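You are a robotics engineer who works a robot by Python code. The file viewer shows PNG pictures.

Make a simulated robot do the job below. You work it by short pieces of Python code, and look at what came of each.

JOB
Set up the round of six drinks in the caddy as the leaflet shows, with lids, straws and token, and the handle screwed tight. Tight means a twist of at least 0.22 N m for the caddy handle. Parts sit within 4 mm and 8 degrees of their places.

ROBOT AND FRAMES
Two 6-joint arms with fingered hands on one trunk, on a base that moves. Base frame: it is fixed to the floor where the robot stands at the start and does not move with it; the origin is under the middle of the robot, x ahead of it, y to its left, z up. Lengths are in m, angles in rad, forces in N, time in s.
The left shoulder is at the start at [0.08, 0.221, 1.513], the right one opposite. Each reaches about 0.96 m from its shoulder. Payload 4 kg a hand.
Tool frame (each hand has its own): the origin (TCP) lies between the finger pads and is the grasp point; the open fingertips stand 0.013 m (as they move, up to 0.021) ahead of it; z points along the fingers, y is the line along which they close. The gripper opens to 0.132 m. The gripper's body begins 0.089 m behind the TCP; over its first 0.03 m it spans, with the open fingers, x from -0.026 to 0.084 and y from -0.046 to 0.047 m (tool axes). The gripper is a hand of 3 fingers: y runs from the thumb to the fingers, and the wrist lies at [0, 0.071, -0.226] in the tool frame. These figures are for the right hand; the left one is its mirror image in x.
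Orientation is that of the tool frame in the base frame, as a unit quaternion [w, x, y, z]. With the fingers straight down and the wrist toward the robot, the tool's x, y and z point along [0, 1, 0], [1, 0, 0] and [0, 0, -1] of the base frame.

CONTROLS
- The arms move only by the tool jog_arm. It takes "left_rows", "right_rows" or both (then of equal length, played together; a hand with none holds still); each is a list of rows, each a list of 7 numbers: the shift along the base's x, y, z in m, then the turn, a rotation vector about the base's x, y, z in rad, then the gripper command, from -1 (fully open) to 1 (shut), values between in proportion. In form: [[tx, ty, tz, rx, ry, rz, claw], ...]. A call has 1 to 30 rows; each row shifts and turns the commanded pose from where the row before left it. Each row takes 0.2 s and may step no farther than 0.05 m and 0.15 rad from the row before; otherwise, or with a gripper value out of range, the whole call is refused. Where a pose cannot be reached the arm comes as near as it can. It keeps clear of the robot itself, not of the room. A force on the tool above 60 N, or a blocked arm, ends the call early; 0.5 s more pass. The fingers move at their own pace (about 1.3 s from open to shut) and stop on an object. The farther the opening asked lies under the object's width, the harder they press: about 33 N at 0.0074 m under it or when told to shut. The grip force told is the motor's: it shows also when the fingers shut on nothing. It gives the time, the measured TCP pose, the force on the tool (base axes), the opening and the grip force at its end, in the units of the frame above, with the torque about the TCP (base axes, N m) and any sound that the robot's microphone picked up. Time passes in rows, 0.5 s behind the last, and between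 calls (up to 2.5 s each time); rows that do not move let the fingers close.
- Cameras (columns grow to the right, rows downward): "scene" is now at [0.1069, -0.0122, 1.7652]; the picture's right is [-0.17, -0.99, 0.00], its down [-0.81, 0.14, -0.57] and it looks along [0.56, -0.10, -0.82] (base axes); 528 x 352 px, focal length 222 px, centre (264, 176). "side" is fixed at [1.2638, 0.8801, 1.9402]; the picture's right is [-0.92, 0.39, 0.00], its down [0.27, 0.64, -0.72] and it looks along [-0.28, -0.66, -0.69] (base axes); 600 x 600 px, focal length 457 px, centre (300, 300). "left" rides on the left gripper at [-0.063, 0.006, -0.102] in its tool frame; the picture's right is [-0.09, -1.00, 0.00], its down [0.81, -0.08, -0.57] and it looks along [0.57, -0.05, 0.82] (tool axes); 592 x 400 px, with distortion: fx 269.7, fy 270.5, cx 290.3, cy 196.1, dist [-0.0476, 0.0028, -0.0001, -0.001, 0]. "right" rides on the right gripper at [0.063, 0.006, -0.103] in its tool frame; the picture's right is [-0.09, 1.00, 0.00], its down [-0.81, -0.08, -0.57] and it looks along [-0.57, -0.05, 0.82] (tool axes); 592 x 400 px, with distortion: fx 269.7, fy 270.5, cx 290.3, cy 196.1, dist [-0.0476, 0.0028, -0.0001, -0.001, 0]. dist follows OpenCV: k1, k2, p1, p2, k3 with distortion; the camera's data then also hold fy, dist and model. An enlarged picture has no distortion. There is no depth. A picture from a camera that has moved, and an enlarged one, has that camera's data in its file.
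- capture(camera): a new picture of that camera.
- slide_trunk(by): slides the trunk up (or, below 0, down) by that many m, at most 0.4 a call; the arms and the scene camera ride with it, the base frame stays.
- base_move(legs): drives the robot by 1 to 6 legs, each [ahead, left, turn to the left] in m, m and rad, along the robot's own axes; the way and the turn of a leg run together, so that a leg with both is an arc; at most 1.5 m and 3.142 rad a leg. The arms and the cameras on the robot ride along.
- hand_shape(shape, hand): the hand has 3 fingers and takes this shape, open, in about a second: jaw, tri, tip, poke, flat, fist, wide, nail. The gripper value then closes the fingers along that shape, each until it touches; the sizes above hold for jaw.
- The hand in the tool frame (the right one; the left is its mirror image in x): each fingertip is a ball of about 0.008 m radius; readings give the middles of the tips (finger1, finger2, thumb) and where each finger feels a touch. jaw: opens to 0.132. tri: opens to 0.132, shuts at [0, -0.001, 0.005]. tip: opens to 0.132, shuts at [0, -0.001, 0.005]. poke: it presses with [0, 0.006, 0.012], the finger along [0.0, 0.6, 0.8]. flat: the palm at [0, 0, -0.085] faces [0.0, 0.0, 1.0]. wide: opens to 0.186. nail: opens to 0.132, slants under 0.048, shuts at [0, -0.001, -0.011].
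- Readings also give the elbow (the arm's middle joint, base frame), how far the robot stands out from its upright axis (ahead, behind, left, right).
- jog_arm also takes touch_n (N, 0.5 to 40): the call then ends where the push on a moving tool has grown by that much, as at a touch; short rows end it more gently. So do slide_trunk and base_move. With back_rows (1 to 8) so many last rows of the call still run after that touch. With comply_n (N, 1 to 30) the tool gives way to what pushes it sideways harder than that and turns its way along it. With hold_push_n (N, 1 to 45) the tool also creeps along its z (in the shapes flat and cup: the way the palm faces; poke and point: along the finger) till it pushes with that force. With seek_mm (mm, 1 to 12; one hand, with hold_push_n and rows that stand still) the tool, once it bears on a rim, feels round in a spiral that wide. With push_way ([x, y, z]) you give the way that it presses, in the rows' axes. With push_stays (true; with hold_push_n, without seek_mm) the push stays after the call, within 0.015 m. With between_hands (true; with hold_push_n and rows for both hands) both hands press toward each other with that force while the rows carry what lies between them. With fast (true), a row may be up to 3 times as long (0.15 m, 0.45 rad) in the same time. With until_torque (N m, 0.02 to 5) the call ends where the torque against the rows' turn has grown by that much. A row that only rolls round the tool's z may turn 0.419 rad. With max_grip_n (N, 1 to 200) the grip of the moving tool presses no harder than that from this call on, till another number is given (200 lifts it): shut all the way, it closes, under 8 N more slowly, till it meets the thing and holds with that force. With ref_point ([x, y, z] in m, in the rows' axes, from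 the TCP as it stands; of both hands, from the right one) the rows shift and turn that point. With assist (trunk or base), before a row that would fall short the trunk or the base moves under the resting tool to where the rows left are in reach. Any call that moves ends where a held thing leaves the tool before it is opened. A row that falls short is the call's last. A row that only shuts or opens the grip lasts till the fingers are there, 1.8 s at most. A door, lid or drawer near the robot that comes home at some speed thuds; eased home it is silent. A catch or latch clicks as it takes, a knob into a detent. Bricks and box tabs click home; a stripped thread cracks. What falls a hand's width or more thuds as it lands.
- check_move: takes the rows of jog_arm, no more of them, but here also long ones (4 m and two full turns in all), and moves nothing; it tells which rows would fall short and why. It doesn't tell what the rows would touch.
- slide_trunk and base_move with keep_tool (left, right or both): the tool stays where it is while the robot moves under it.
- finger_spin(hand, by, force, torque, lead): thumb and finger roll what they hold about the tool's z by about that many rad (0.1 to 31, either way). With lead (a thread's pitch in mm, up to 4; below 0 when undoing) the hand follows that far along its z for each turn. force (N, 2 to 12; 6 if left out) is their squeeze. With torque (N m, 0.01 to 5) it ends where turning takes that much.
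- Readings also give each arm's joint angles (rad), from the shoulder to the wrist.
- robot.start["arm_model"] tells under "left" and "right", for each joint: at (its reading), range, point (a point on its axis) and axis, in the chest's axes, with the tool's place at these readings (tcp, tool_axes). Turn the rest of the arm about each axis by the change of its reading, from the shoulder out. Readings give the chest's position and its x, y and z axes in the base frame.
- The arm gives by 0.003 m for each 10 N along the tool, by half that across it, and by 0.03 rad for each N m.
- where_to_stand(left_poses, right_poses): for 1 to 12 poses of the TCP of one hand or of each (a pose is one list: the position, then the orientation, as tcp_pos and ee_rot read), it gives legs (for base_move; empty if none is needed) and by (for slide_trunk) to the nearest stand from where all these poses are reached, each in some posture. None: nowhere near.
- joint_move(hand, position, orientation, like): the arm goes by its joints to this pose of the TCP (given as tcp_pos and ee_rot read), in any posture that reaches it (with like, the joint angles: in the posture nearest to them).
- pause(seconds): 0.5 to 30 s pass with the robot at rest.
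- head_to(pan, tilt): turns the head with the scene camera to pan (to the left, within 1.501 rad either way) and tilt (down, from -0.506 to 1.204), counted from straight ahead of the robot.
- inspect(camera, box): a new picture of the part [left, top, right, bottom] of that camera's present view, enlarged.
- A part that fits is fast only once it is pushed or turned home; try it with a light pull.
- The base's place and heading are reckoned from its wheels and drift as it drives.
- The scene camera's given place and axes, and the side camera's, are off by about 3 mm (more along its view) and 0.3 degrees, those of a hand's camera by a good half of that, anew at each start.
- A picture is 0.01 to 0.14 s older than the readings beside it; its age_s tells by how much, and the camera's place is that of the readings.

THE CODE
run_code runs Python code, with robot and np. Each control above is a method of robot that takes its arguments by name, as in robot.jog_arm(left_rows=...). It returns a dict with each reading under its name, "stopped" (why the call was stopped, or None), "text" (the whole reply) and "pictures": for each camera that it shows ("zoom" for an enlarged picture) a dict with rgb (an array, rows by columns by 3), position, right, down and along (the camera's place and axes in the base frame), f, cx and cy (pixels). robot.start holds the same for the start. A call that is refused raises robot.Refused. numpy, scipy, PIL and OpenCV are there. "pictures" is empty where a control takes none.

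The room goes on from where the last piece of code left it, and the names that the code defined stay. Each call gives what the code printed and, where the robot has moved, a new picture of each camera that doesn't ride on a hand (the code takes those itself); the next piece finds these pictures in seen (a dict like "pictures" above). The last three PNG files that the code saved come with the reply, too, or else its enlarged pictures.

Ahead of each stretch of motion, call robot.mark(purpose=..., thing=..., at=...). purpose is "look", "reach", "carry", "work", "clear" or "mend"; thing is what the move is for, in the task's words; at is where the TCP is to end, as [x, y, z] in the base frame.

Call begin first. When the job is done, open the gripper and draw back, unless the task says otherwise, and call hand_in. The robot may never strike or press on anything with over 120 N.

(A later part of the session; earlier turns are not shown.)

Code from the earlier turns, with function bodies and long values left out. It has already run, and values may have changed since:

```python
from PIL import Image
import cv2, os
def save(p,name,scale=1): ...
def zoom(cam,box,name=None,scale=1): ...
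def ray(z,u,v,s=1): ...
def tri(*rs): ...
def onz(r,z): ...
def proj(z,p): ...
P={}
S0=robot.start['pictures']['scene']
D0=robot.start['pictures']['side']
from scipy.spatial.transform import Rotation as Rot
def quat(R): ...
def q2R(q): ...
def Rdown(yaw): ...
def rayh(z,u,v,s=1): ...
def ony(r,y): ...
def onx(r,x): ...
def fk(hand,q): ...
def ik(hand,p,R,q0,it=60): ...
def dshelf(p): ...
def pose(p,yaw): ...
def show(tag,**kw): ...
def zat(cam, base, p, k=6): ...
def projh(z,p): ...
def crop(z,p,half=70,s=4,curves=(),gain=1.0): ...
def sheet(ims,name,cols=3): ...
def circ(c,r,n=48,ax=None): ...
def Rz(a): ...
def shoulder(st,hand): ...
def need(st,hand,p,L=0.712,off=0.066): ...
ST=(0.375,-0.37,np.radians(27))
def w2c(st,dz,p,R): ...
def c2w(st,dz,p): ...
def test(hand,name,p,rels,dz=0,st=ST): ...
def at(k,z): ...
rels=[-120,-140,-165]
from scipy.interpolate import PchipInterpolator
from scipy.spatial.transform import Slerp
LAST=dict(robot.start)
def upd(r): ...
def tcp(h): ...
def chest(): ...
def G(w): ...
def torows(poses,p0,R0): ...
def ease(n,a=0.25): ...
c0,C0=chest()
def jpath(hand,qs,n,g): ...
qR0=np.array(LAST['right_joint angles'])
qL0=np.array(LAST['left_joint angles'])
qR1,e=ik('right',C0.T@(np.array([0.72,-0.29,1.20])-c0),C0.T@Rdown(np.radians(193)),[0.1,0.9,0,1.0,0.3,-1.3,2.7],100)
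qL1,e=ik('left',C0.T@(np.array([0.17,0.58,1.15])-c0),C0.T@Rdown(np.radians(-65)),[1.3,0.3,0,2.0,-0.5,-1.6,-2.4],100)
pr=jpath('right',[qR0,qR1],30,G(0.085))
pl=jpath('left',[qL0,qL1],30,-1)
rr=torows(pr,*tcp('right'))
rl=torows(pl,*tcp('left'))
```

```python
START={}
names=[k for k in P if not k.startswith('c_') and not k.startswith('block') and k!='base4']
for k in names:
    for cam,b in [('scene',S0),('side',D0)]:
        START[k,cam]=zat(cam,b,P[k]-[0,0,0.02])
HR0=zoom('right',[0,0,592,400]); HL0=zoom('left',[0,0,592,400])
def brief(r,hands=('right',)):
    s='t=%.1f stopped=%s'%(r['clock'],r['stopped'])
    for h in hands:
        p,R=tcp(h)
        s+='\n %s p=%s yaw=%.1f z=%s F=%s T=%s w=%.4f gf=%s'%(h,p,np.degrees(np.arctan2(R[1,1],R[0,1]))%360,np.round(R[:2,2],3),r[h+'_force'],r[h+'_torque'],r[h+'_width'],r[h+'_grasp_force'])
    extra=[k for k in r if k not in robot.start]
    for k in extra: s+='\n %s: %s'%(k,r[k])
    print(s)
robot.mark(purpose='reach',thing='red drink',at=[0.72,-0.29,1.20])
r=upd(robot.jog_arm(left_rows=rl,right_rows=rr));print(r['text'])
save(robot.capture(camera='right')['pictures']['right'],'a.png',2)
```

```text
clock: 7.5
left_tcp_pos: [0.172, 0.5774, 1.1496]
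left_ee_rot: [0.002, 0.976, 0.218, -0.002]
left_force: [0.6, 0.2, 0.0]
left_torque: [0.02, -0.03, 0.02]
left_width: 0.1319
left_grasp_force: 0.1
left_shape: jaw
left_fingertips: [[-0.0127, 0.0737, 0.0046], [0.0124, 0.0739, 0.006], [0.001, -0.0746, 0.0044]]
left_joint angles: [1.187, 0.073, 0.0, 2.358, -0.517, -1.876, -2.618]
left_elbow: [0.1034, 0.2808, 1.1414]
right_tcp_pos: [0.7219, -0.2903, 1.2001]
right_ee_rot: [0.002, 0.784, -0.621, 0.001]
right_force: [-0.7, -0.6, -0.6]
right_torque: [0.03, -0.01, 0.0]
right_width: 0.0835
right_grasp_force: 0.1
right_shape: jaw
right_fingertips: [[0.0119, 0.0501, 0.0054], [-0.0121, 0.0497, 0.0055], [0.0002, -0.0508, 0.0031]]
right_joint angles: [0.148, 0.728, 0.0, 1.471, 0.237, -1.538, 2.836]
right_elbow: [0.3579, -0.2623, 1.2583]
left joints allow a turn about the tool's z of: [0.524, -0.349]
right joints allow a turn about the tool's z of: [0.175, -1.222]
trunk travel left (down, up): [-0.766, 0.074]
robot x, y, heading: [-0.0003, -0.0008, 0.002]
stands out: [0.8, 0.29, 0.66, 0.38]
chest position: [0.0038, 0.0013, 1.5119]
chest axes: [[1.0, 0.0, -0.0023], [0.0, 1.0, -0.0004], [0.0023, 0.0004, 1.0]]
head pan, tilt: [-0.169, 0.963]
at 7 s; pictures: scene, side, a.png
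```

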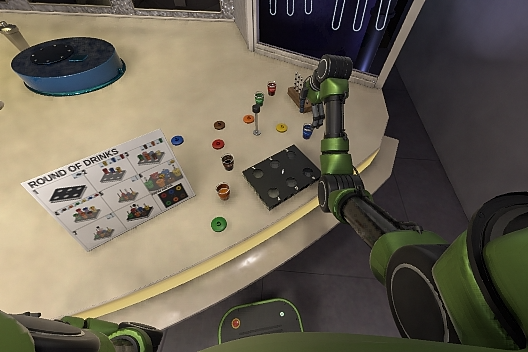

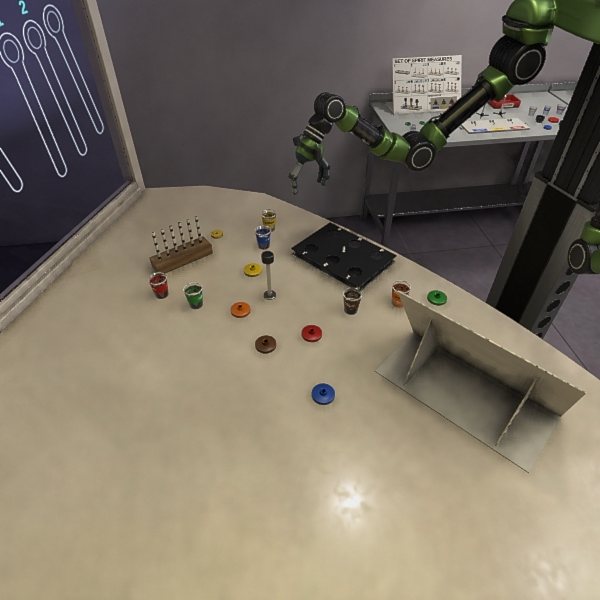

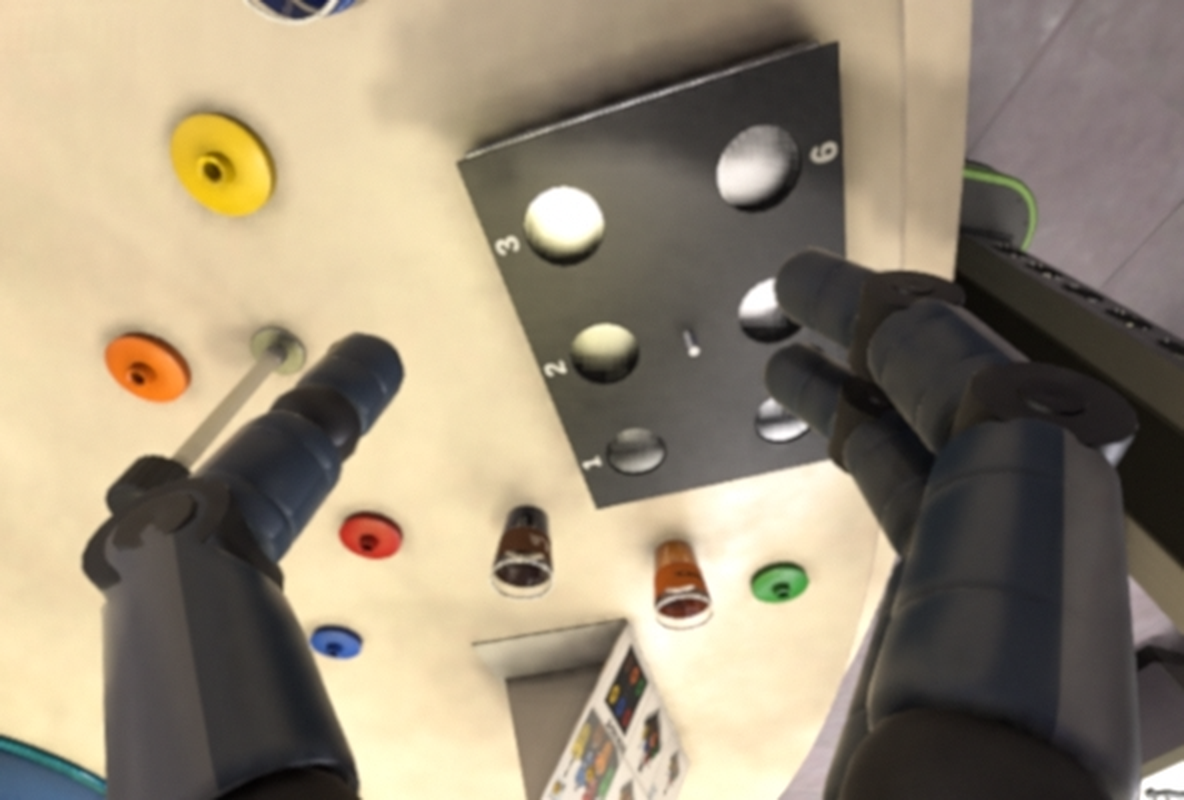

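```python
def projfull(cam): return robot.capture(camera=cam)['pictures'][cam]
V1=projfull('right');V1['tool']=tcp('right')
VIEW1={}
for k in ['h1','h2','h3','h6','stud','Lye','Lor','Lre','Lgr','Lbl','cola','orange']:
    VIEW1[k]=zat('right',V1,P[k],4)
def draw(z,curves,name,s=2,gain=1.0):
    im=cv2.resize(np.asarray(z['rgb']).astype(np.uint8),None,fx=s,fy=s,interpolation=cv2.INTER_CUBIC)
    if gain!=1: im=(255*(im/255.)**(1/gain)).astype(np.uint8)
    for c in curves:
        for a in (projh(z,c)+0.5)*s-0.5:
            if np.all(np.abs(a)<1e4): cv2.circle(im,(int(round(a[0])),int(round(a[1]))),1,(0,255,255),-1)
    Image.fromarray(im).save(name)
cv=[np.array([[x,y,z] for z in np.linspace(0.3,1.1,40)]) for x,y in [(-0.02,0.07),(-0.02,-0.07),(-0.04,0.115),(-0.04,-0.115)]]
cv+=[circ(P[k],0.0245) for k in ['h1','h2','h3','h4','h5','h6']]+[circ(P[k],0.0275) for k in ['cola','orange']]+[circ(P[k]-[0,0,0.01],0.03) for k in ['Lye','Lor','Lre','Lgr','Lbl']]
draw(V1,cv,'a.png',2,1.5)
```

```text
at 7 s; pictures: a.png
```

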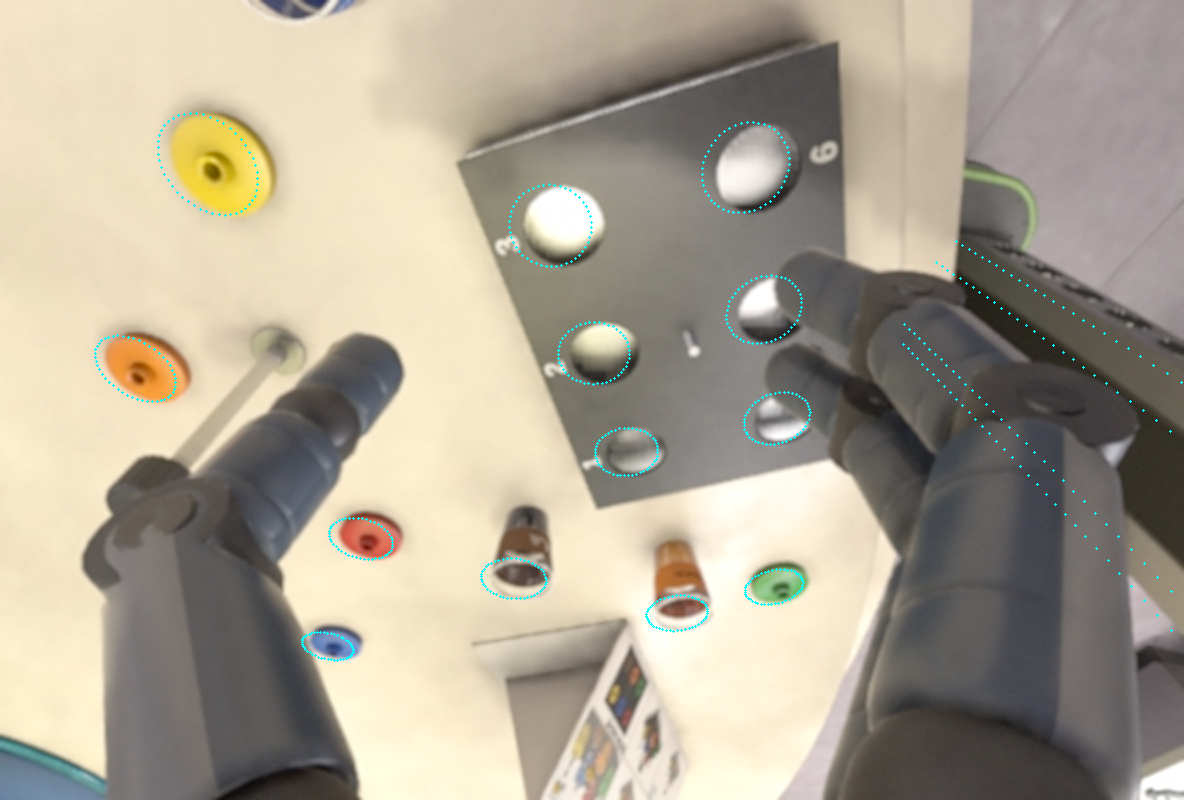

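```python
def arcleg(x,y,h):
    x0,y0,h0=LAST['robot x, y, heading']
    d=(Rz(-h0)@np.array([x-x0,y-y0,0]))[:2];th=h-h0
    if abs(th)<1e-6: return [float(d[0]),float(d[1]),0.0]
    V=np.array([[np.sin(th),-(1-np.cos(th))],[1-np.cos(th),np.sin(th)]])/th
    v=np.linalg.solve(V,d);return [float(v[0]),float(v[1]),float(th)]
leg=arcleg(0.378,-0.39,np.radians(27));print(leg)
robot.mark(purpose='reach',thing='red drink',at=[1.153,-0.322,1.20])
r=upd(robot.base_move(legs=[leg]));print(r['text'])
save(projfull('right'),'a.png',2)
```

```text
[0.2790770294077601, -0.47134795070103574, 0.46923889803846897]
clock: 11.4
left_tcp_pos: [0.2605, 0.1975, 1.1484]
left_ee_rot: [0.003, 0.894, 0.448, -0.002]
left_force: [-0.2, 0.0, 0.1]
left_torque: [-0.02, -0.03, -0.01]
left_width: 0.1319
left_grasp_force: 0.0
left_shape: jaw
left_fingertips: [[-0.0127, 0.0737, 0.0046], [0.0124, 0.0739, 0.006], [0.001, -0.0746, 0.0044]]
left_joint angles: [1.185, 0.073, 0.0, 2.358, -0.517, -1.876, -2.618]
left_elbow: [0.3412, -0.0968, 1.1404]
right_tcp_pos: [1.155, -0.3102, 1.2011]
right_ee_rot: [0.003, 0.91, -0.414, 0.002]
right_force: [0.2, -1.3, 0.2]
right_torque: [0.02, 0.03, -0.02]
right_width: 0.0835
right_grasp_force: 0.1
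right_shape: jaw
right_fingertips: [[0.0119, 0.0501, 0.0054], [-0.0121, 0.0497, 0.0055], [0.0002, -0.0508, 0.0031]]
right_joint angles: [0.147, 0.728, 0.0, 1.471, 0.237, -1.538, 2.836]
right_elbow: [0.8181, -0.4572, 1.2591]
trunk travel left (down, up): [-0.765, 0.075]
robot x, y, heading: [0.3825, -0.3932, 0.49]
stands out: [0.799, 0.29, 0.661, 0.379]
chest position: [0.3838, -0.3907, 1.5126]
chest axes: [[0.8829, 0.4695, -0.002], [-0.4695, 0.8829, -0.0007], [0.0014, 0.0016, 1.0]]
head pan, tilt: [-0.169, 0.963]
at 11 s; pictures: scene, side, a.png
```

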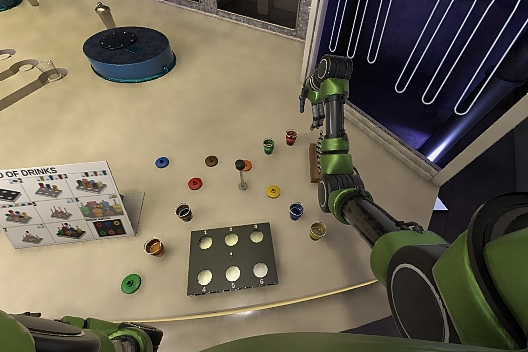

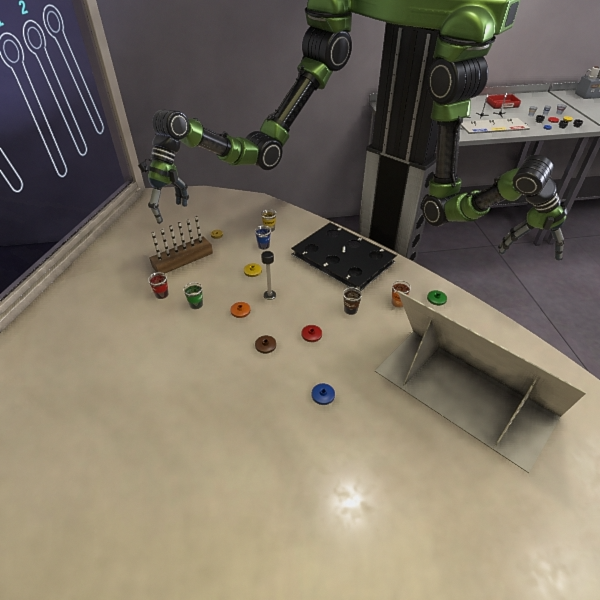

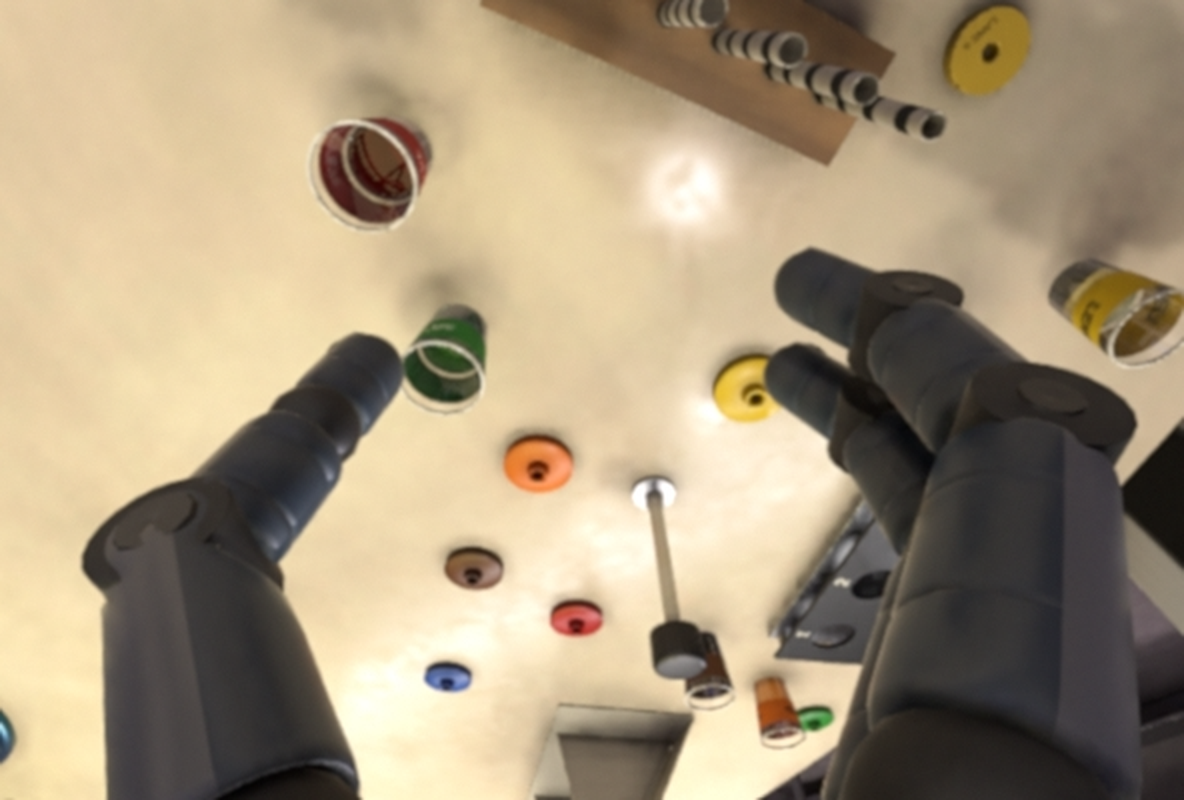

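```python
from scipy.ndimage import gaussian_filter, map_coordinates
from scipy.optimize import minimize, least_squares
def grads(z,sig):
    c=z.setdefault('_g',{})
    if sig not in c:
        im=np.sqrt(np.asarray(z['rgb']).astype(np.float32)/255.)
        c[sig]=gaussian_filter(im,(sig,sig,0))
    return c[sig]
def samp(im,uv): return np.stack([map_coordinates(im[...,c],[uv[:,1],uv[:,0]],order=1,mode='nearest') for c in range(3)],-1)
def arc(c,r,a0,a1,n,ax=None):
    t=np.linspace(a0,a1,n);e1,e2=np.array([1.,0,0]),np.array([0,1.,0])
    if ax is not None:
        e2=np.cross(ax,e1);e2/=np.linalg.norm(e2);e1=np.cross(e2,ax)
    return np.array(c)+r*(np.outer(np.cos(t),e1)+np.outer(np.sin(t),e2))
def camaz(z,c): v=np.array(z['position'])-c; return np.arctan2(v[1],v[0])
def near(z,c,r,n=40,w=1.4,ax=None): a=camaz(z,c); return arc(c,r,a-w,a+w,n,ax)
def far(z,c,r,n=40,w=1.5,ax=None): a=camaz(z,c)+np.pi; return arc(c,r,a-w,a+w,n,ax)
def full(c,r,n=72,ax=None): return arc(c,r,0,2*np.pi*(1-1/n),n,ax)
UP=np.array([0,0,1.])
DIM=dict(hole=0.0242,plate=0.003,rim=0.0267,lid=0.0298,lidh=0.0085,spz=0.0115,tok=0.022,tokh=0.009,knob=0.018)
def model(kind,z,c,d=None,ax=None):
    d=d or DIM;up=UP if ax is None else ax
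    if kind=='hole': return [(near(z,c,d['hole']),'e'),(far(z,c-up*d['plate'],d['hole']),'e')]
    if kind=='cup': return [(full(c,d['rim'],ax=ax),'r')]
    if kind=='lid': return [(far(z,c,d['lid'],ax=ax),'e'),(near(z,c-up*d['lidh'],d['lid'],ax=ax),'e')]   # c: centre of the disc's top edge
    if kind=='tok': return [(far(z,c,d['tok'],ax=ax),'e'),(near(z,c-up*d['tokh'],d['tok'],ax=ax),'e')]
def score(z,cs,sig):
    im=grads(z,sig);H,W=im.shape[:2];tot=0;n=0
    for pts,t in cs:
        uv=projh(z,pts);tg=np.gradient(uv,axis=0);nr=np.stack([tg[:,1],-tg[:,0]],-1);nr/=np.linalg.norm(nr,axis=1,keepdims=True)+1e-9
        ok=(uv[:,0]>2)&(uv[:,0]<W-3)&(uv[:,1]>2)&(uv[:,1]<H-3)
        if '_mask' in z: ok&=map_coordinates(z['_mask'],[uv[:,1],uv[:,0]],order=0,mode='nearest')==0
        if t=='e': s=np.linalg.norm(samp(im,uv+nr*sig)-samp(im,uv-nr*sig),axis=1)
        else:
            w=max(sig*1.8,0.0017*z['f']/np.linalg.norm(pts[0]-z['position']))
            s=np.maximum(0,(2*samp(im,uv)-samp(im,uv+nr*w)-samp(im,uv-nr*w)).min(1))
        tot+=(np.sqrt(s+0.004)*ok).sum();n+=len(s)
    return tot/n
def fit(z,fn,x0,rng=0.008,sig=1.0,extra=None):
    # fn(x) -> curves; x[:2] searched on a grid
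    x0=np.array(x0,float);c=fn(x0)[0][0][0];px=np.linalg.norm(c-z['position'])/z['f']
    step=max(rng/7,px*1.2);s1=round(max(sig,step/px*0.7),1);best=(-1,x0)
    for dx in np.arange(-rng,rng+1e-9,step):
        for dy in np.arange(-rng,rng+1e-9,step):
            x=x0.copy();x[:2]+=[dx,dy];s=score(z,fn(x),s1)
            if s>best[0]: best=(s,x)
    x=best[1]
    for sg in ([s1,sig] if s1>sig*1.3 else [sig]):
        sim=np.vstack([x,x+np.eye(len(x))*px*sg])
        o=minimize(lambda x:-score(z,fn(x),sg),x,method='Nelder-Mead',options=dict(initial_simplex=sim,xatol=2e-5,fatol=1e-6,maxfev=600));x=o.x
    return x,-o.fun
def fitobj(z,kind,c,rng=0.008,sig=1.0):
    x,s=fit(z,lambda x:model(kind,z,np.r_[x,c[2]]),c[:2],rng,sig);return np.r_[x,c[2]],s
def tile(z,c,curves,size=0.045,out=300,gain=1.2):
    px=np.linalg.norm(c-z['position'])/z['f'];half=max(8,int(size/px));s=max(1,int(np.ceil(out/2/half)))
    im=crop(z,c,half,s,(),gain);k=out/im.shape[0];im=cv2.resize(im,(out,out),interpolation=cv2.INTER_AREA)
    u,v=np.round(projh(z,c)[0])
    for pts in curves:
        pts=pts[0] if isinstance(pts,tuple) else pts
        for a in ((projh(z,pts[::2] if len(pts)>20 else pts)-[u-half,v-half]+0.5)*s*k-0.5):
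            cv2.circle(im,(int(round(a[0]*16)),int(round(a[1]*16))),10,(0,255,255),-1,cv2.LINE_AA,4)
    return im
KIND={k:'hole' for k in ['h1','h2','h3','h4','h5','h6']};KIND.update({k:'cup' for k in ['red','green','blue','yellow','cola','orange']});KIND.update({k:'lid' for k in ['Lor','Lye','Lbr','Lre','Lgr','Lbl']});KIND['token']='tok'
X={k:P[k].copy() for k in KIND}
for k in X: X[k][2]={'hole':0.984,'cup':1.019,'lid':0.9585,'tok':0.959}[KIND[k]]
S1=projfull('scene');V2=projfull('right');V2['tool']=tcp('right')
NOW={k:zat('scene',S1,X[k]) for k in X}
# sizes from the near scene view and the side view
ims=[]
for z,tag in [(NOW,'scene1'),({k:START[k,'side'] for k in X},'side')]:
  for k in ['h1','cola','Lre','Lye']:
    kind=KIND[k];key={'hole':['hole'],'cup':['rim'],'lid':['lid','lidh'],'tok':['tok','tokh']}[kind]
    c,_=fitobj(z[k],kind,X[k],0.014)
    fn=lambda x:model(kind,z[k],np.r_[x[:2],X[k][2]],dict(DIM,**dict(zip(key,x[2:]))))
    x,s=fit(z[k],fn,np.r_[c[:2],[DIM[q] for q in key]],0.001)
    print(tag,k,x,x[:2]-X[k][:2],round(s,3));ims.append(tile(z[k],np.r_[x[:2],X[k][2]],fn(x)))
sheet(ims,'a.png',4)
```

```text
scene1 h1 [ 0.6563 -0.0758  0.0243] [-0.0014  0.0061] 0.574
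scene1 cola [0.7314 0.0478 0.027 ] [-0.0028  0.0075] 0.569
scene1 Lre [0.8797 0.0921 0.0298 0.0102] [-0.005   0.0105] 0.59
scene1 Lye [ 0.9476 -0.2416  0.0296  0.0105] [-0.0007  0.0105] 0.424
side h1 [ 0.6571 -0.0866  0.0247] [-0.0006 -0.0047] 0.284
side cola [0.7341 0.0366 0.027 ] [-0.0001 -0.0037] 0.624
side Lre [0.8838 0.0788 0.0298 0.0098] [-0.0009 -0.0028] 0.558
side Lye [ 0.9489 -0.2569  0.0299  0.0094] [ 0.0005 -0.0048] 0.446
at 11 s; pictures: a.png
```

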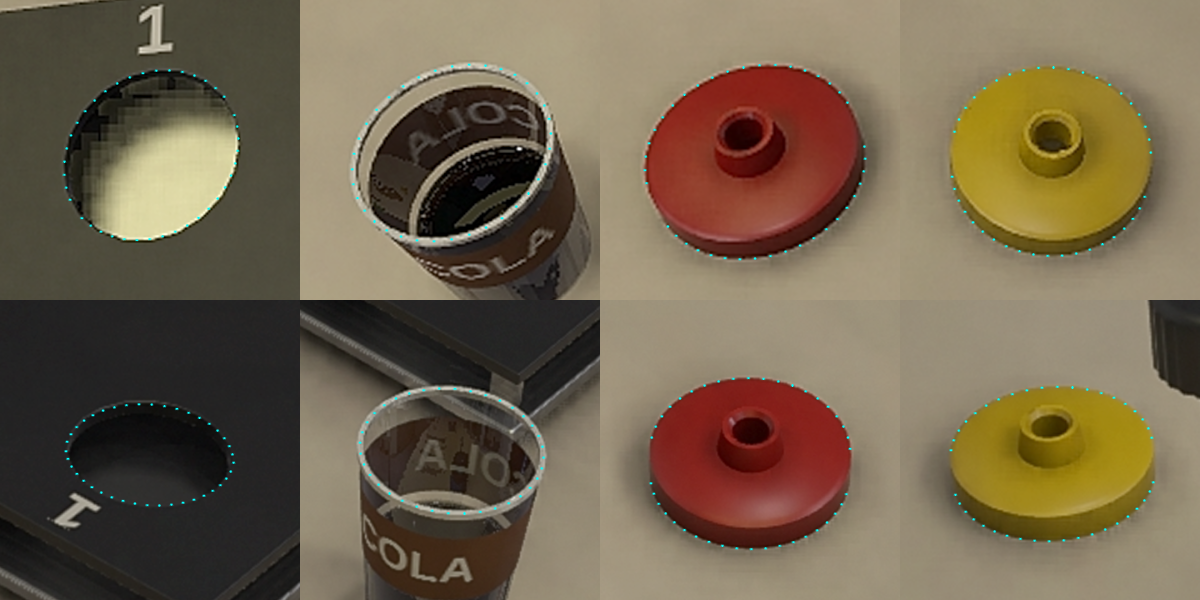

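```python
DIM.update(hole=0.0243,rim=0.027,lid=0.0298,lidh=0.0096)
_model0=model
def model(kind,z,c,d=None,ax=None):
    d=d or DIM
    if kind=='hole': return [(full(c,d['hole']),'e')]
    return _model0(kind,z,c,d,ax)
for k in X:
    if KIND[k]=='lid': X[k][2]=0.9596
VIEWS={};OBS=[]
def camRT(z): return np.stack([z['right'],z['down'],z['along']],1).astype(float),np.array(z['position'],float)
def orth(R): u,_,vt=np.linalg.svd(R);return u@vt
def addobs(vid,cam,stand,z,k,c,w=1.0):
    R,t=camRT(z);R=orth(R)
    VIEWS.setdefault(vid,dict(cam=cam,stand=stand,R=R,t=t))
    q=R.T@(c-t);OBS[:]=[o for o in OBS if not(o[0]==vid and o[1]==k)];OBS.append((vid,k,q[:2]/q[2],w))
V2Z={k:zat('right',V2,X[k],4) for k in ['red','green','Lor','Lbr','Lre','Lbl','token','orange']}
sets=[('side','side',0,{k:START[k,'side'] for k in X if k not in('orange',)},1.0),('sc0','scene',0,{k:START[k,'scene'] for k in X},1.0),('sc1','scene',1,{k:NOW[k] for k in X if k!='token'},1.0),
      ('r1','right',0,{k:VIEW1[k] for k in VIEW1 if k in X},2.0),('r2','right',1,V2Z,2.0)]
ims=[];allims={}
for vid,cam,stand,zs,sig in sets:
    ims=[]
    for k,z in zs.items():
        c,s=fitobj(z,KIND[k],X[k],0.016,sig);addobs(vid,cam,stand,z,k,c)
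        ims.append(tile(z,c,model(KIND[k],z,c),out=150))
    allims[vid]=ims
sheet(allims['side']+allims['sc0']+allims['sc1'],'a.png',10);sheet([cv2.resize(i,None,fx=1.5,fy=1.5) for i in allims['r1']+allims['r2']],'b.png',6)
```

```text
at 11 s; pictures: a.png, b.png
```

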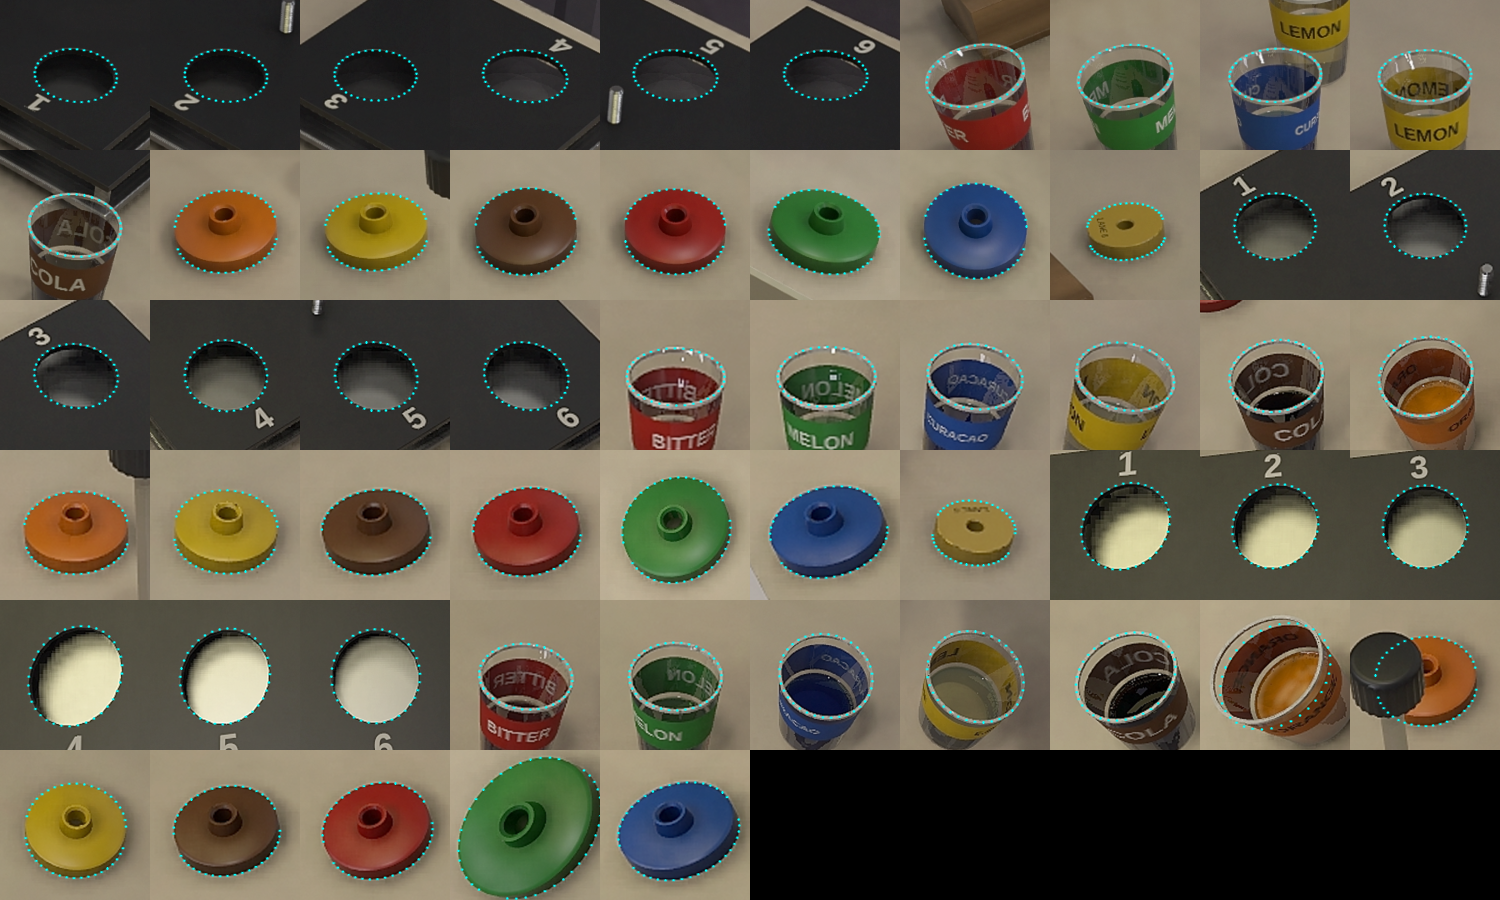

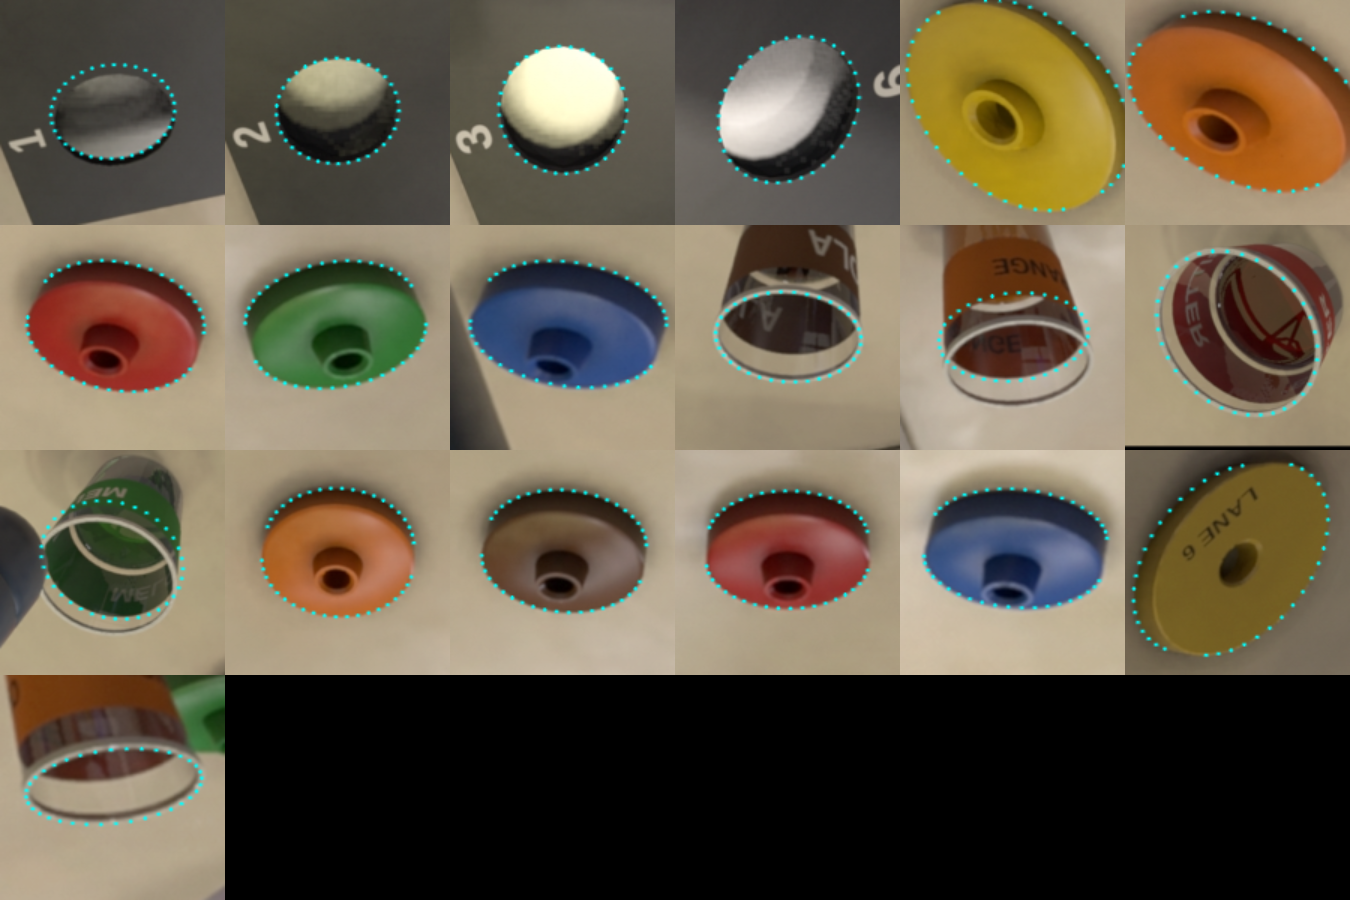

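```python
bad=[('sc1','orange'),('r1','h1'),('r1','orange'),('r2','green'),('r2','orange'),('r1','cola')]
OBS[:]=[o for o in OBS if (o[0],o[1]) not in bad]
CAL=dict(mount={c:np.zeros(6) for c in ['scene','side','right','left']},drift={},noise={},z={'hole':0.984,'cup':1.019,'lid':0.9596,'tok':0.959})
CURSTAND=1;SIDESTAND=0
def corr(cam,stand,R,t,cal=None,noise=None):
    cal=cal or CAL;m=cal['mount'][cam]+(0 if noise is None else noise)
    t=t+R@m[:3];R=R@Rot.from_rotvec(m[3:]).as_matrix()
    if stand!=CURSTAND:
        d=cal['drift'].get(stand,np.zeros(3));A=Rz(d[2]);o=np.array([0.38,-0.39,0])
        t=A@(t-o)+o+[d[0],d[1],0];R=A@R
    return R,t
def ba(verbose=True):
    ks=sorted({o[1] for o in OBS});vs=[v for v in VIEWS if any(o[0]==v for o in OBS)];cams=list(CAL['mount']);sts=sorted({VIEWS[v]['stand'] for v in vs}-{CURSTAND});kinds=sorted({KIND[k] for k in ks})
    x0=np.concatenate([X[k][:2] for k in ks]+[[CAL['z'][q] for q in kinds]]+[CAL['mount'][c] for c in cams]+[CAL['drift'].get(s,np.zeros(3)) for s in sts]+[CAL['noise'].get(v,np.zeros(6)) for v in vs])
    def un(x):
        i=2*len(ks);cal=dict(mount={},drift={},noise={},z=dict(CAL['z']))
        for q in kinds: cal['z'][q]=x[i];i+=1
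        for c in cams: cal['mount'][c]=x[i:i+6];i+=6
        for s in sts: cal['drift'][s]=x[i:i+3];i+=3
        for v in vs: cal['noise'][v]=x[i:i+6];i+=6
        return {k:np.r_[x[2*j:2*j+2],cal['z'][KIND[k]]] for j,k in enumerate(ks)},cal
    def res(x,raw=False):
        L,cal=un(x);ps={v:corr(VIEWS[v]['cam'],VIEWS[v]['stand'],VIEWS[v]['R'],VIEWS[v]['t'],cal,cal['noise'][v]) for v in vs};r=[];rw=[]
        for v,k,xy,w in OBS:
            R,t=ps[v];q=R.T@(L[k]-t);e=(q[:2]/q[2]-xy)*q[2];rw.append(e);e=e/(0.00015+0.0002*q[2])*w
            n=np.linalg.norm(e);r.append(e/np.sqrt(np.sqrt(1+n*n/4)))
        if raw: return np.array(rw)
        for c in cams: r.append(cal['mount'][c]/(np.array([.003,.003,.005,.005,.005,.005])*(1 if c in('scene','side') else 0.55)))
        for s in sts: r.append(cal['drift'][s]/[0.015,0.015,0.02])
        for v in vs: r.append(cal['noise'][v]/np.array([.0005]*3+[.0015]*3))
        return np.concatenate(r)
    o=least_squares(res,x0,x_scale=0.001,max_nfev=30);L,cal=un(o.x);X.update(L);CAL.update(cal)
    rw=res(o.x,True);cov=np.linalg.inv(o.jac.T@o.jac);sd=np.sqrt(np.diag(cov))
    if verbose:
        for v in vs:
            e=[(np.linalg.norm(r)*1000,ob[1]) for r,ob in zip(rw,OBS) if ob[0]==v]
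            print(v,'rms %.2f'%np.sqrt(np.mean([a*a for a,_ in e])),'max %.2f %s'%max(e),'noise',np.round(cal['noise'][v]*1000,1))
        for c in cams: print(c,np.round(cal['mount'][c]*1000,1))
        print('drift',cal['drift'],'z',cal['z'],'sd xy',sd[:2*len(ks)].mean().round(4),'sd z',sd[2*len(ks):2*len(ks)+len(kinds)])
ba()
for k in X: print(k,X[k])
```

```text
side rms 0.21 max 0.54 h1 noise [ 0.  -0.   0.   0.1  0.4  0.2]
sc0 rms 0.09 max 0.17 yellow noise [-0.1  0.1 -0.1 -0.1  0.  -0.2]
sc1 rms 0.11 max 0.19 Lye noise [ 0.1  0.  -0.   0.1  0.3 -0.1]
r1 rms 0.08 max 0.13 Lgr noise [-0.1 -0.1 -0.1 -0.6  0.5  0. ]
r2 rms 0.04 max 0.08 Lre noise [-0.   0.   0.   0.5 -0.3  0.3]
scene [-0.3  2.7 -6.7 -0.   4.  -3. ]
side [ 1.2 -0.5  4.8  0.7  4.3  1.7]
right [-1.6 -0.1 -0.6 -0.3  0.6  1.2]
left [ 0. -0.  0.  0.  0. -0.]
drift {0: array([ 0.0063, -0.0042,  0.018 ])} z {'hole': np.float64(0.9850389509617175), 'cup': np.float64(1.021667753906666), 'lid': np.float64(0.9609513842783622), 'tok': np.float64(0.9608412193387161)} sd xy 0.0018 sd z [0.002  0.002  0.0021 0.0021]
h1 [ 0.6518 -0.0812  0.985 ]
h2 [ 0.6916 -0.1643  0.985 ]
h3 [ 0.7313 -0.2474  0.985 ]
h4 [ 0.5472 -0.1314  0.985 ]
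h5 [ 0.5869 -0.2143  0.985 ]
h6 [ 0.6266 -0.2975  0.985 ]
red [ 1.2439 -0.244   1.0217]
green [ 1.1548 -0.1584  1.0217]
blue [ 0.8659 -0.3599  1.0217]
yellow [ 0.8123 -0.4509  1.0217]
cola [0.7268 0.0423 1.0217]
orange [0.5775 0.0693 1.0217]
Lor [ 1.0366 -0.0836  0.961 ]
Lye [ 0.9442 -0.247   0.961 ]
Lbr [1.0114 0.0751 0.961 ]
Lre [0.8751 0.0862 0.961 ]
Lgr [0.4548 0.098  0.961 ]
Lbl [0.9308 0.2876 0.961 ]
token [ 1.0019 -0.4896  0.9608]
at 11 s; pictures: none, as the robot has not moved
```

```python
def yawof(R): return np.degrees(np.arctan2(R[1,1],R[0,1]))%360
GR={'right':G(0.085),'left':-1.0}
def plan(h,wps,v=0.2,w=0.6,acc=0.35,rad=0.03,vend=0.02):
    # wps: (pos, yaw deg or R or None, opening command or None)
    p0,R0=tcp(h);ps=[p0];Rs=[R0];gs=[GR[h]]
    for p,y,g in wps:
        ps.append(np.array(p,float));Rs.append(Rs[-1] if y is None else (Rdown(np.radians(y)) if np.isscalar(y) else y));gs.append(gs[-1] if g is None else g)
    n=len(ps);L=[max(np.linalg.norm(ps[i+1]-ps[i]),1e-6) for i in range(n-1)]
    sl=Slerp(np.arange(n),Rot.from_matrix(np.array(Rs)))
    def lin(u): i=min(int(u),n-2);return ps[i]+(ps[i+1]-ps[i])*(u-i)
    U=[];Q=[];cur=0.
    for i in range(1,n):
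        if i<n-1:
            ua=i-min(rad/L[i-1],0.5);ub=i+min(rad/L[i],0.5)
        else: ua=i
        for u in np.linspace(cur,ua,60,endpoint=(i==n-1)): U.append(u);Q.append(lin(u))
        if i<n-1:
            for t in np.linspace(0,1,30,endpoint=False):
                U.append((1-t)**2*ua+2*t*(1-t)*i+t*t*ub);Q.append((1-t)**2*lin(ua)+2*t*(1-t)*ps[i]+t*t*lin(ub))
            cur=ub
    U=np.clip(np.array(U),0,n-1);Q=np.array(Q);RR=sl(U)
    dl=np.linalg.norm(np.diff(Q,axis=0),axis=1);da=(RR[1:]*RR[:-1].inv()).magnitude()
    ds=np.maximum(dl,da*v/w)+1e-9;s=np.r_[0,np.cumsum(ds)]
    sd=np.linspace(0,s[-1],400);sm=(sd[1:]+sd[:-1])/2
    vel=np.minimum(v,np.minimum(np.sqrt(0.03**2+2*acc*sm),np.sqrt(vend**2+2*acc*0.6*(s[-1]-sm))))
    T=np.r_[0,np.cumsum(np.diff(sd)/vel)];N=max(1,int(np.ceil(T[-1]/0.2)))
    out=[]
    for t in np.linspace(0,T[-1],N+1)[1:]:
        ss=np.interp(t,T,sd);u=float(np.interp(ss,s,U))
        out.append((np.array([np.interp(ss,s,Q[:,j]) for j in range(3)]),sl(min(u,n-1)).as_matrix(),float(np.interp(u,np.arange(n),gs))))
    return out
def links(h,poses):
    c,C=chest();q=np.array(LAST[h+'_joint angles']);out=[]
    for p,R,g in poses:
        q,e=ik(h,C.T@(p-c),C.T@R,q,30);pts=fk(h,q)[2]@C.T+c;out.append((q.copy(),e,pts))
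    return out
def go(h,wps,check=True,dry=False,v=0.2,w=0.6,acc=0.35,rad=0.03,vend=0.02,**kw):
    poses=plan(h,wps,v,w,acc,rad,vend);rows=torows(poses,*tcp(h))
    if check or dry:
        lk=links(h,poses);qs=np.array([l[0] for l in lk]);el=np.array([l[2][3] for l in lk])
        if dry: print('rows',len(rows),'ikerr %.4f'%max(l[1] for l in lk),'q3',qs[:,3].min().round(2),qs[:,3].max().round(2),'q5',qs[:,5].min().round(2),'q6',np.abs(qs[:,6]).max().round(2),'low elbow',el[el[:,2].argmin()])
        t=robot.check_move(**{h+'_rows':rows[:30]})['text']
        if dry or not t.startswith('every row'):
            print(t.split('\n')[0] if t.startswith('every row') else t)
            if not dry: raise RuntimeError('not in reach')
            return
    for i in range(0,len(rows),30):
        r=upd(robot.jog_arm(**{h+'_rows':rows[i:i+30]},**kw));GR[h]=rows[i:i+30][-1][6]
        if r['stopped']: break
    brief(r,(h,));return r
def rel(h,d,n=1,g=None,rot=(0,0,0),still=0,**kw):
    g=GR[h] if g is None else g
    rows=[[float(x)/n for x in d]+[float(x)/n for x in rot]+[g]]*n+[[0,0,0,0,0,0,g]]*still
    r=upd(robot.jog_arm(**{h+'_rows':rows},**kw));GR[h]=g;brief(r,(h,));return r
def cview(z,cam):
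    z=dict(z);z.pop('_g',None);R,t=camRT(z);z['raw']=(orth(R),t)
    R,t=corr(cam,SIDESTAND if cam=='side' else CURSTAND,orth(R),t)
    z.update(right=R[:,0],down=R[:,1],along=R[:,2],position=t,cam=cam,stand=SIDESTAND if cam=='side' else CURSTAND);return z
def look(cam): return cview(projfull(cam),cam)
def lookat(base,p,k=6): return cview(zat(base['cam'],base,p,k),base['cam'])
def addc(vid,z,k,c,w=1.0):
    R,t=camRT(z);q=R.T@(c-t);VIEWS.setdefault(vid,dict(cam=z['cam'],stand=z['stand'],R=z['raw'][0],t=z['raw'][1]))
    OBS[:]=[o for o in OBS if not(o[0]==vid and o[1]==k)];OBS.append((vid,k,q[:2]/q[2],w))
robot.mark(purpose='reach',thing='red drink',at=[1.244,-0.244,1.011])
r=upd(robot.slide_trunk(by=-0.09));brief(r,('right','left'));print(r['left_elbow'],r['right_elbow'])
go('right',[([X['red'][0],X['red'][1],1.062],222,None),([X['red'][0],X['red'][1],1.011],222,None)],dry=True)
go('right',[([X['red'][0],X['red'][1],1.062],222,None)])
B=look('right');draw(B,[circ(X[k],0.027) for k in ['red','green']]+[circ(X[k],0.03) for k in ['Lor','Lbr','Lre','Lbl','Lye']],'a.png')
```

```text
t=13.3 stopped=None
 right p=[ 1.1548 -0.3118  1.112 ] yaw=221.1 z=[ 0.002 -0.005] F=[-0.2, -0.6, 0.0] T=[-0.03, -0.01, -0.04] w=0.0835 gf=0.0
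 left p=[0.2618 0.1971 1.0588] yaw=323.2 z=[-0.001 -0.007] F=[-0.2, 0.2, -0.1] T=[0.02, 0.0, -0.02] w=0.1319 gf=0.1
[0.3415, -0.0952, 1.0513] [0.8225, -0.4565, 1.1713]
rows 8 ikerr 0.0000 q3 0.5 1.4 q5 -1.5 q6 2.83 low elbow [ 0.8217 -0.4551  1.175 ]
every row is in reach
t=14.9 stopped=None
 right p=[ 1.2436 -0.2423  1.059 ] yaw=222.1 z=[-0.007 -0.001] F=[-0.3, 0.1, 0.0] T=[-0.03, 0.0, 0.01] w=0.0835 gf=0.0
 right joints allow a turn about the tool's z of: [0.175, -0.524]
at 15 s; pictures: scene, side, a.png
```

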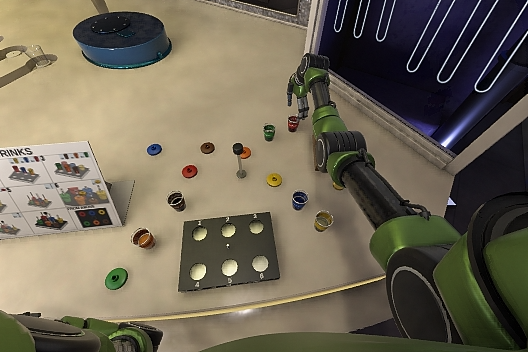

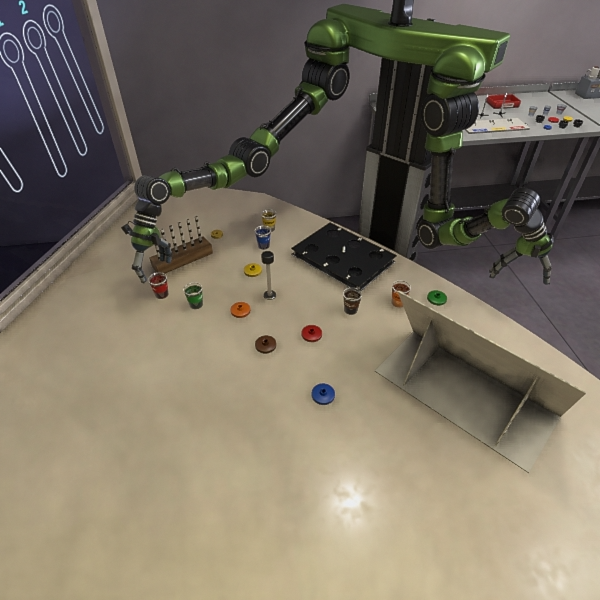

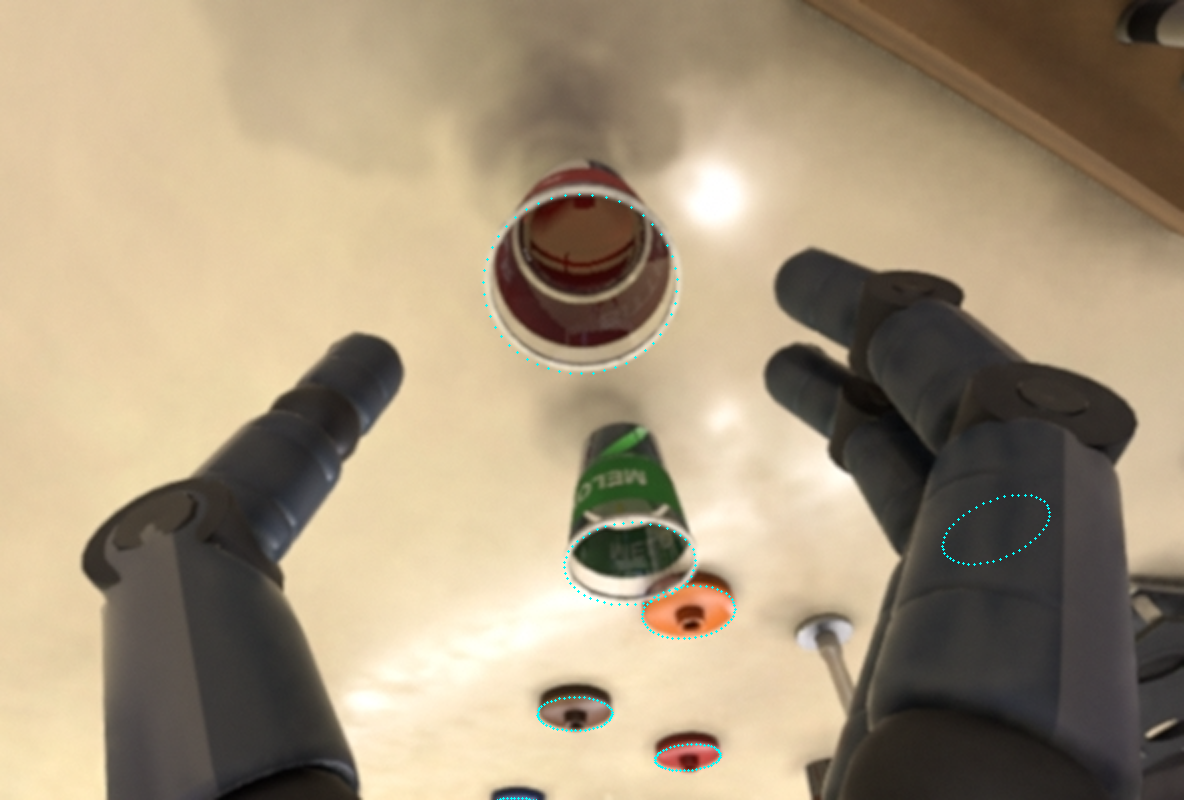

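```python
def observe(vid,base,keys,rng=0.004,k=None,sig=None,add=True,out=240):
    ims=[];res={}
    for key in keys:
        c0=X[key];dist=np.linalg.norm(c0-base['position'])
        kk=k or float(np.clip(base['rgb'].shape[0]/(base['f']*0.10/dist),1.2,6))
        z=lookat(base,c0,kk);sg=sig or (2.0 if base['cam'] in('left','right') else 1.0)
        c,s=fitobj(z,KIND[key],c0,rng,sg);res[key]=c
        print(vid,key,'d(mm)',np.round((c-c0)[:2]*1000,1),'score %.2f'%s)
        if add: addc(vid,z,key,c)
        ims.append(tile(z,c,model(KIND[key],z,c),out=out))
    return ims,res
ims,_=observe('r3',B,['red','green','Lbr','Lre'],out=400)
S=look('scene');i2,_=observe('sc2',S,['h1','h3','h4','h6','Lgr','Lbl','blue','orange','cola','Lye'],out=400)
sheet(ims+i2[:2],'a.png',3);ba();print(X['red'])
```

```text
r3 red d(mm) [-0.1 -1.3] score 0.41
r3 green d(mm) [ 0.5 -1.6] score 0.53
r3 Lbr d(mm) [ 0.2 -1.9] score 0.54
r3 Lre d(mm) [ 0.3 -1.8] score 0.52
sc2 h1 d(mm) [ 0.2 -0. ] score 0.48
sc2 h3 d(mm) [ 0.1 -0.1] score 0.46
sc2 h4 d(mm) [-0.1  0.3] score 0.49
sc2 h6 d(mm) [0.3 0.2] score 0.46
sc2 Lgr d(mm) [0.1 0.1] score 0.54
sc2 Lbl d(mm) [0.3 0.2] score 0.59
sc2 blue d(mm) [0. 0.] score 0.50
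sc2 orange d(mm) [-0.1  0.2] score 0.47
sc2 cola d(mm) [0.2 0.1] score 0.59
sc2 Lye d(mm) [-0.1 -0.1] score 0.43
side rms 0.23 max 0.60 h1 noise [ 0.  -0.   0.   0.1  0.4  0.2]
sc0 rms 0.11 max 0.22 h4 noise [-0.1  0.1  0.   0.  -0.2 -0.2]
sc1 rms 0.09 max 0.15 Lye noise [ 0.1 -0.  -0.   0.   0.4  0.1]
r1 rms 0.10 max 0.14 Lgr noise [-0.1 -0.2  0.  -0.6  0.7 -0.2]
r2 rms 0.06 max 0.09 Lre noise [ 0.2 -0.3 -0.   0.5  0.   0.6]
r3 rms 0.06 max 0.10 green noise [-0.3  0.4 -0.   0.  -0.6  0. ]
sc2 rms 0.11 max 0.20 h6 noise [ 0.   0.  -0.  -0.   0.1 -0.1]
scene [-0.4  2.9 -6.8  0.   4.4 -2.8]
side [ 0.9 -0.5  4.8  0.7  4.5  1.8]
right [-1.6 -0.1 -0.7 -0.2  0.3  1.6]
left [ 0.  0. -0. -0. -0.  0.]
drift {0: array([ 0.0063, -0.0043,  0.0176])} z {'hole': np.float64(0.9849128884654279), 'cup': np.float64(1.0214854094436188), 'lid': np.float64(0.9608013044505226), 'tok': np.float64(0.9607451668854187)} sd xy 0.0017 sd z [0.0019 0.0019 0.002  0.002 ]
[ 1.2439 -0.2446  1.0215]
at 15 s; pictures: a.png
```

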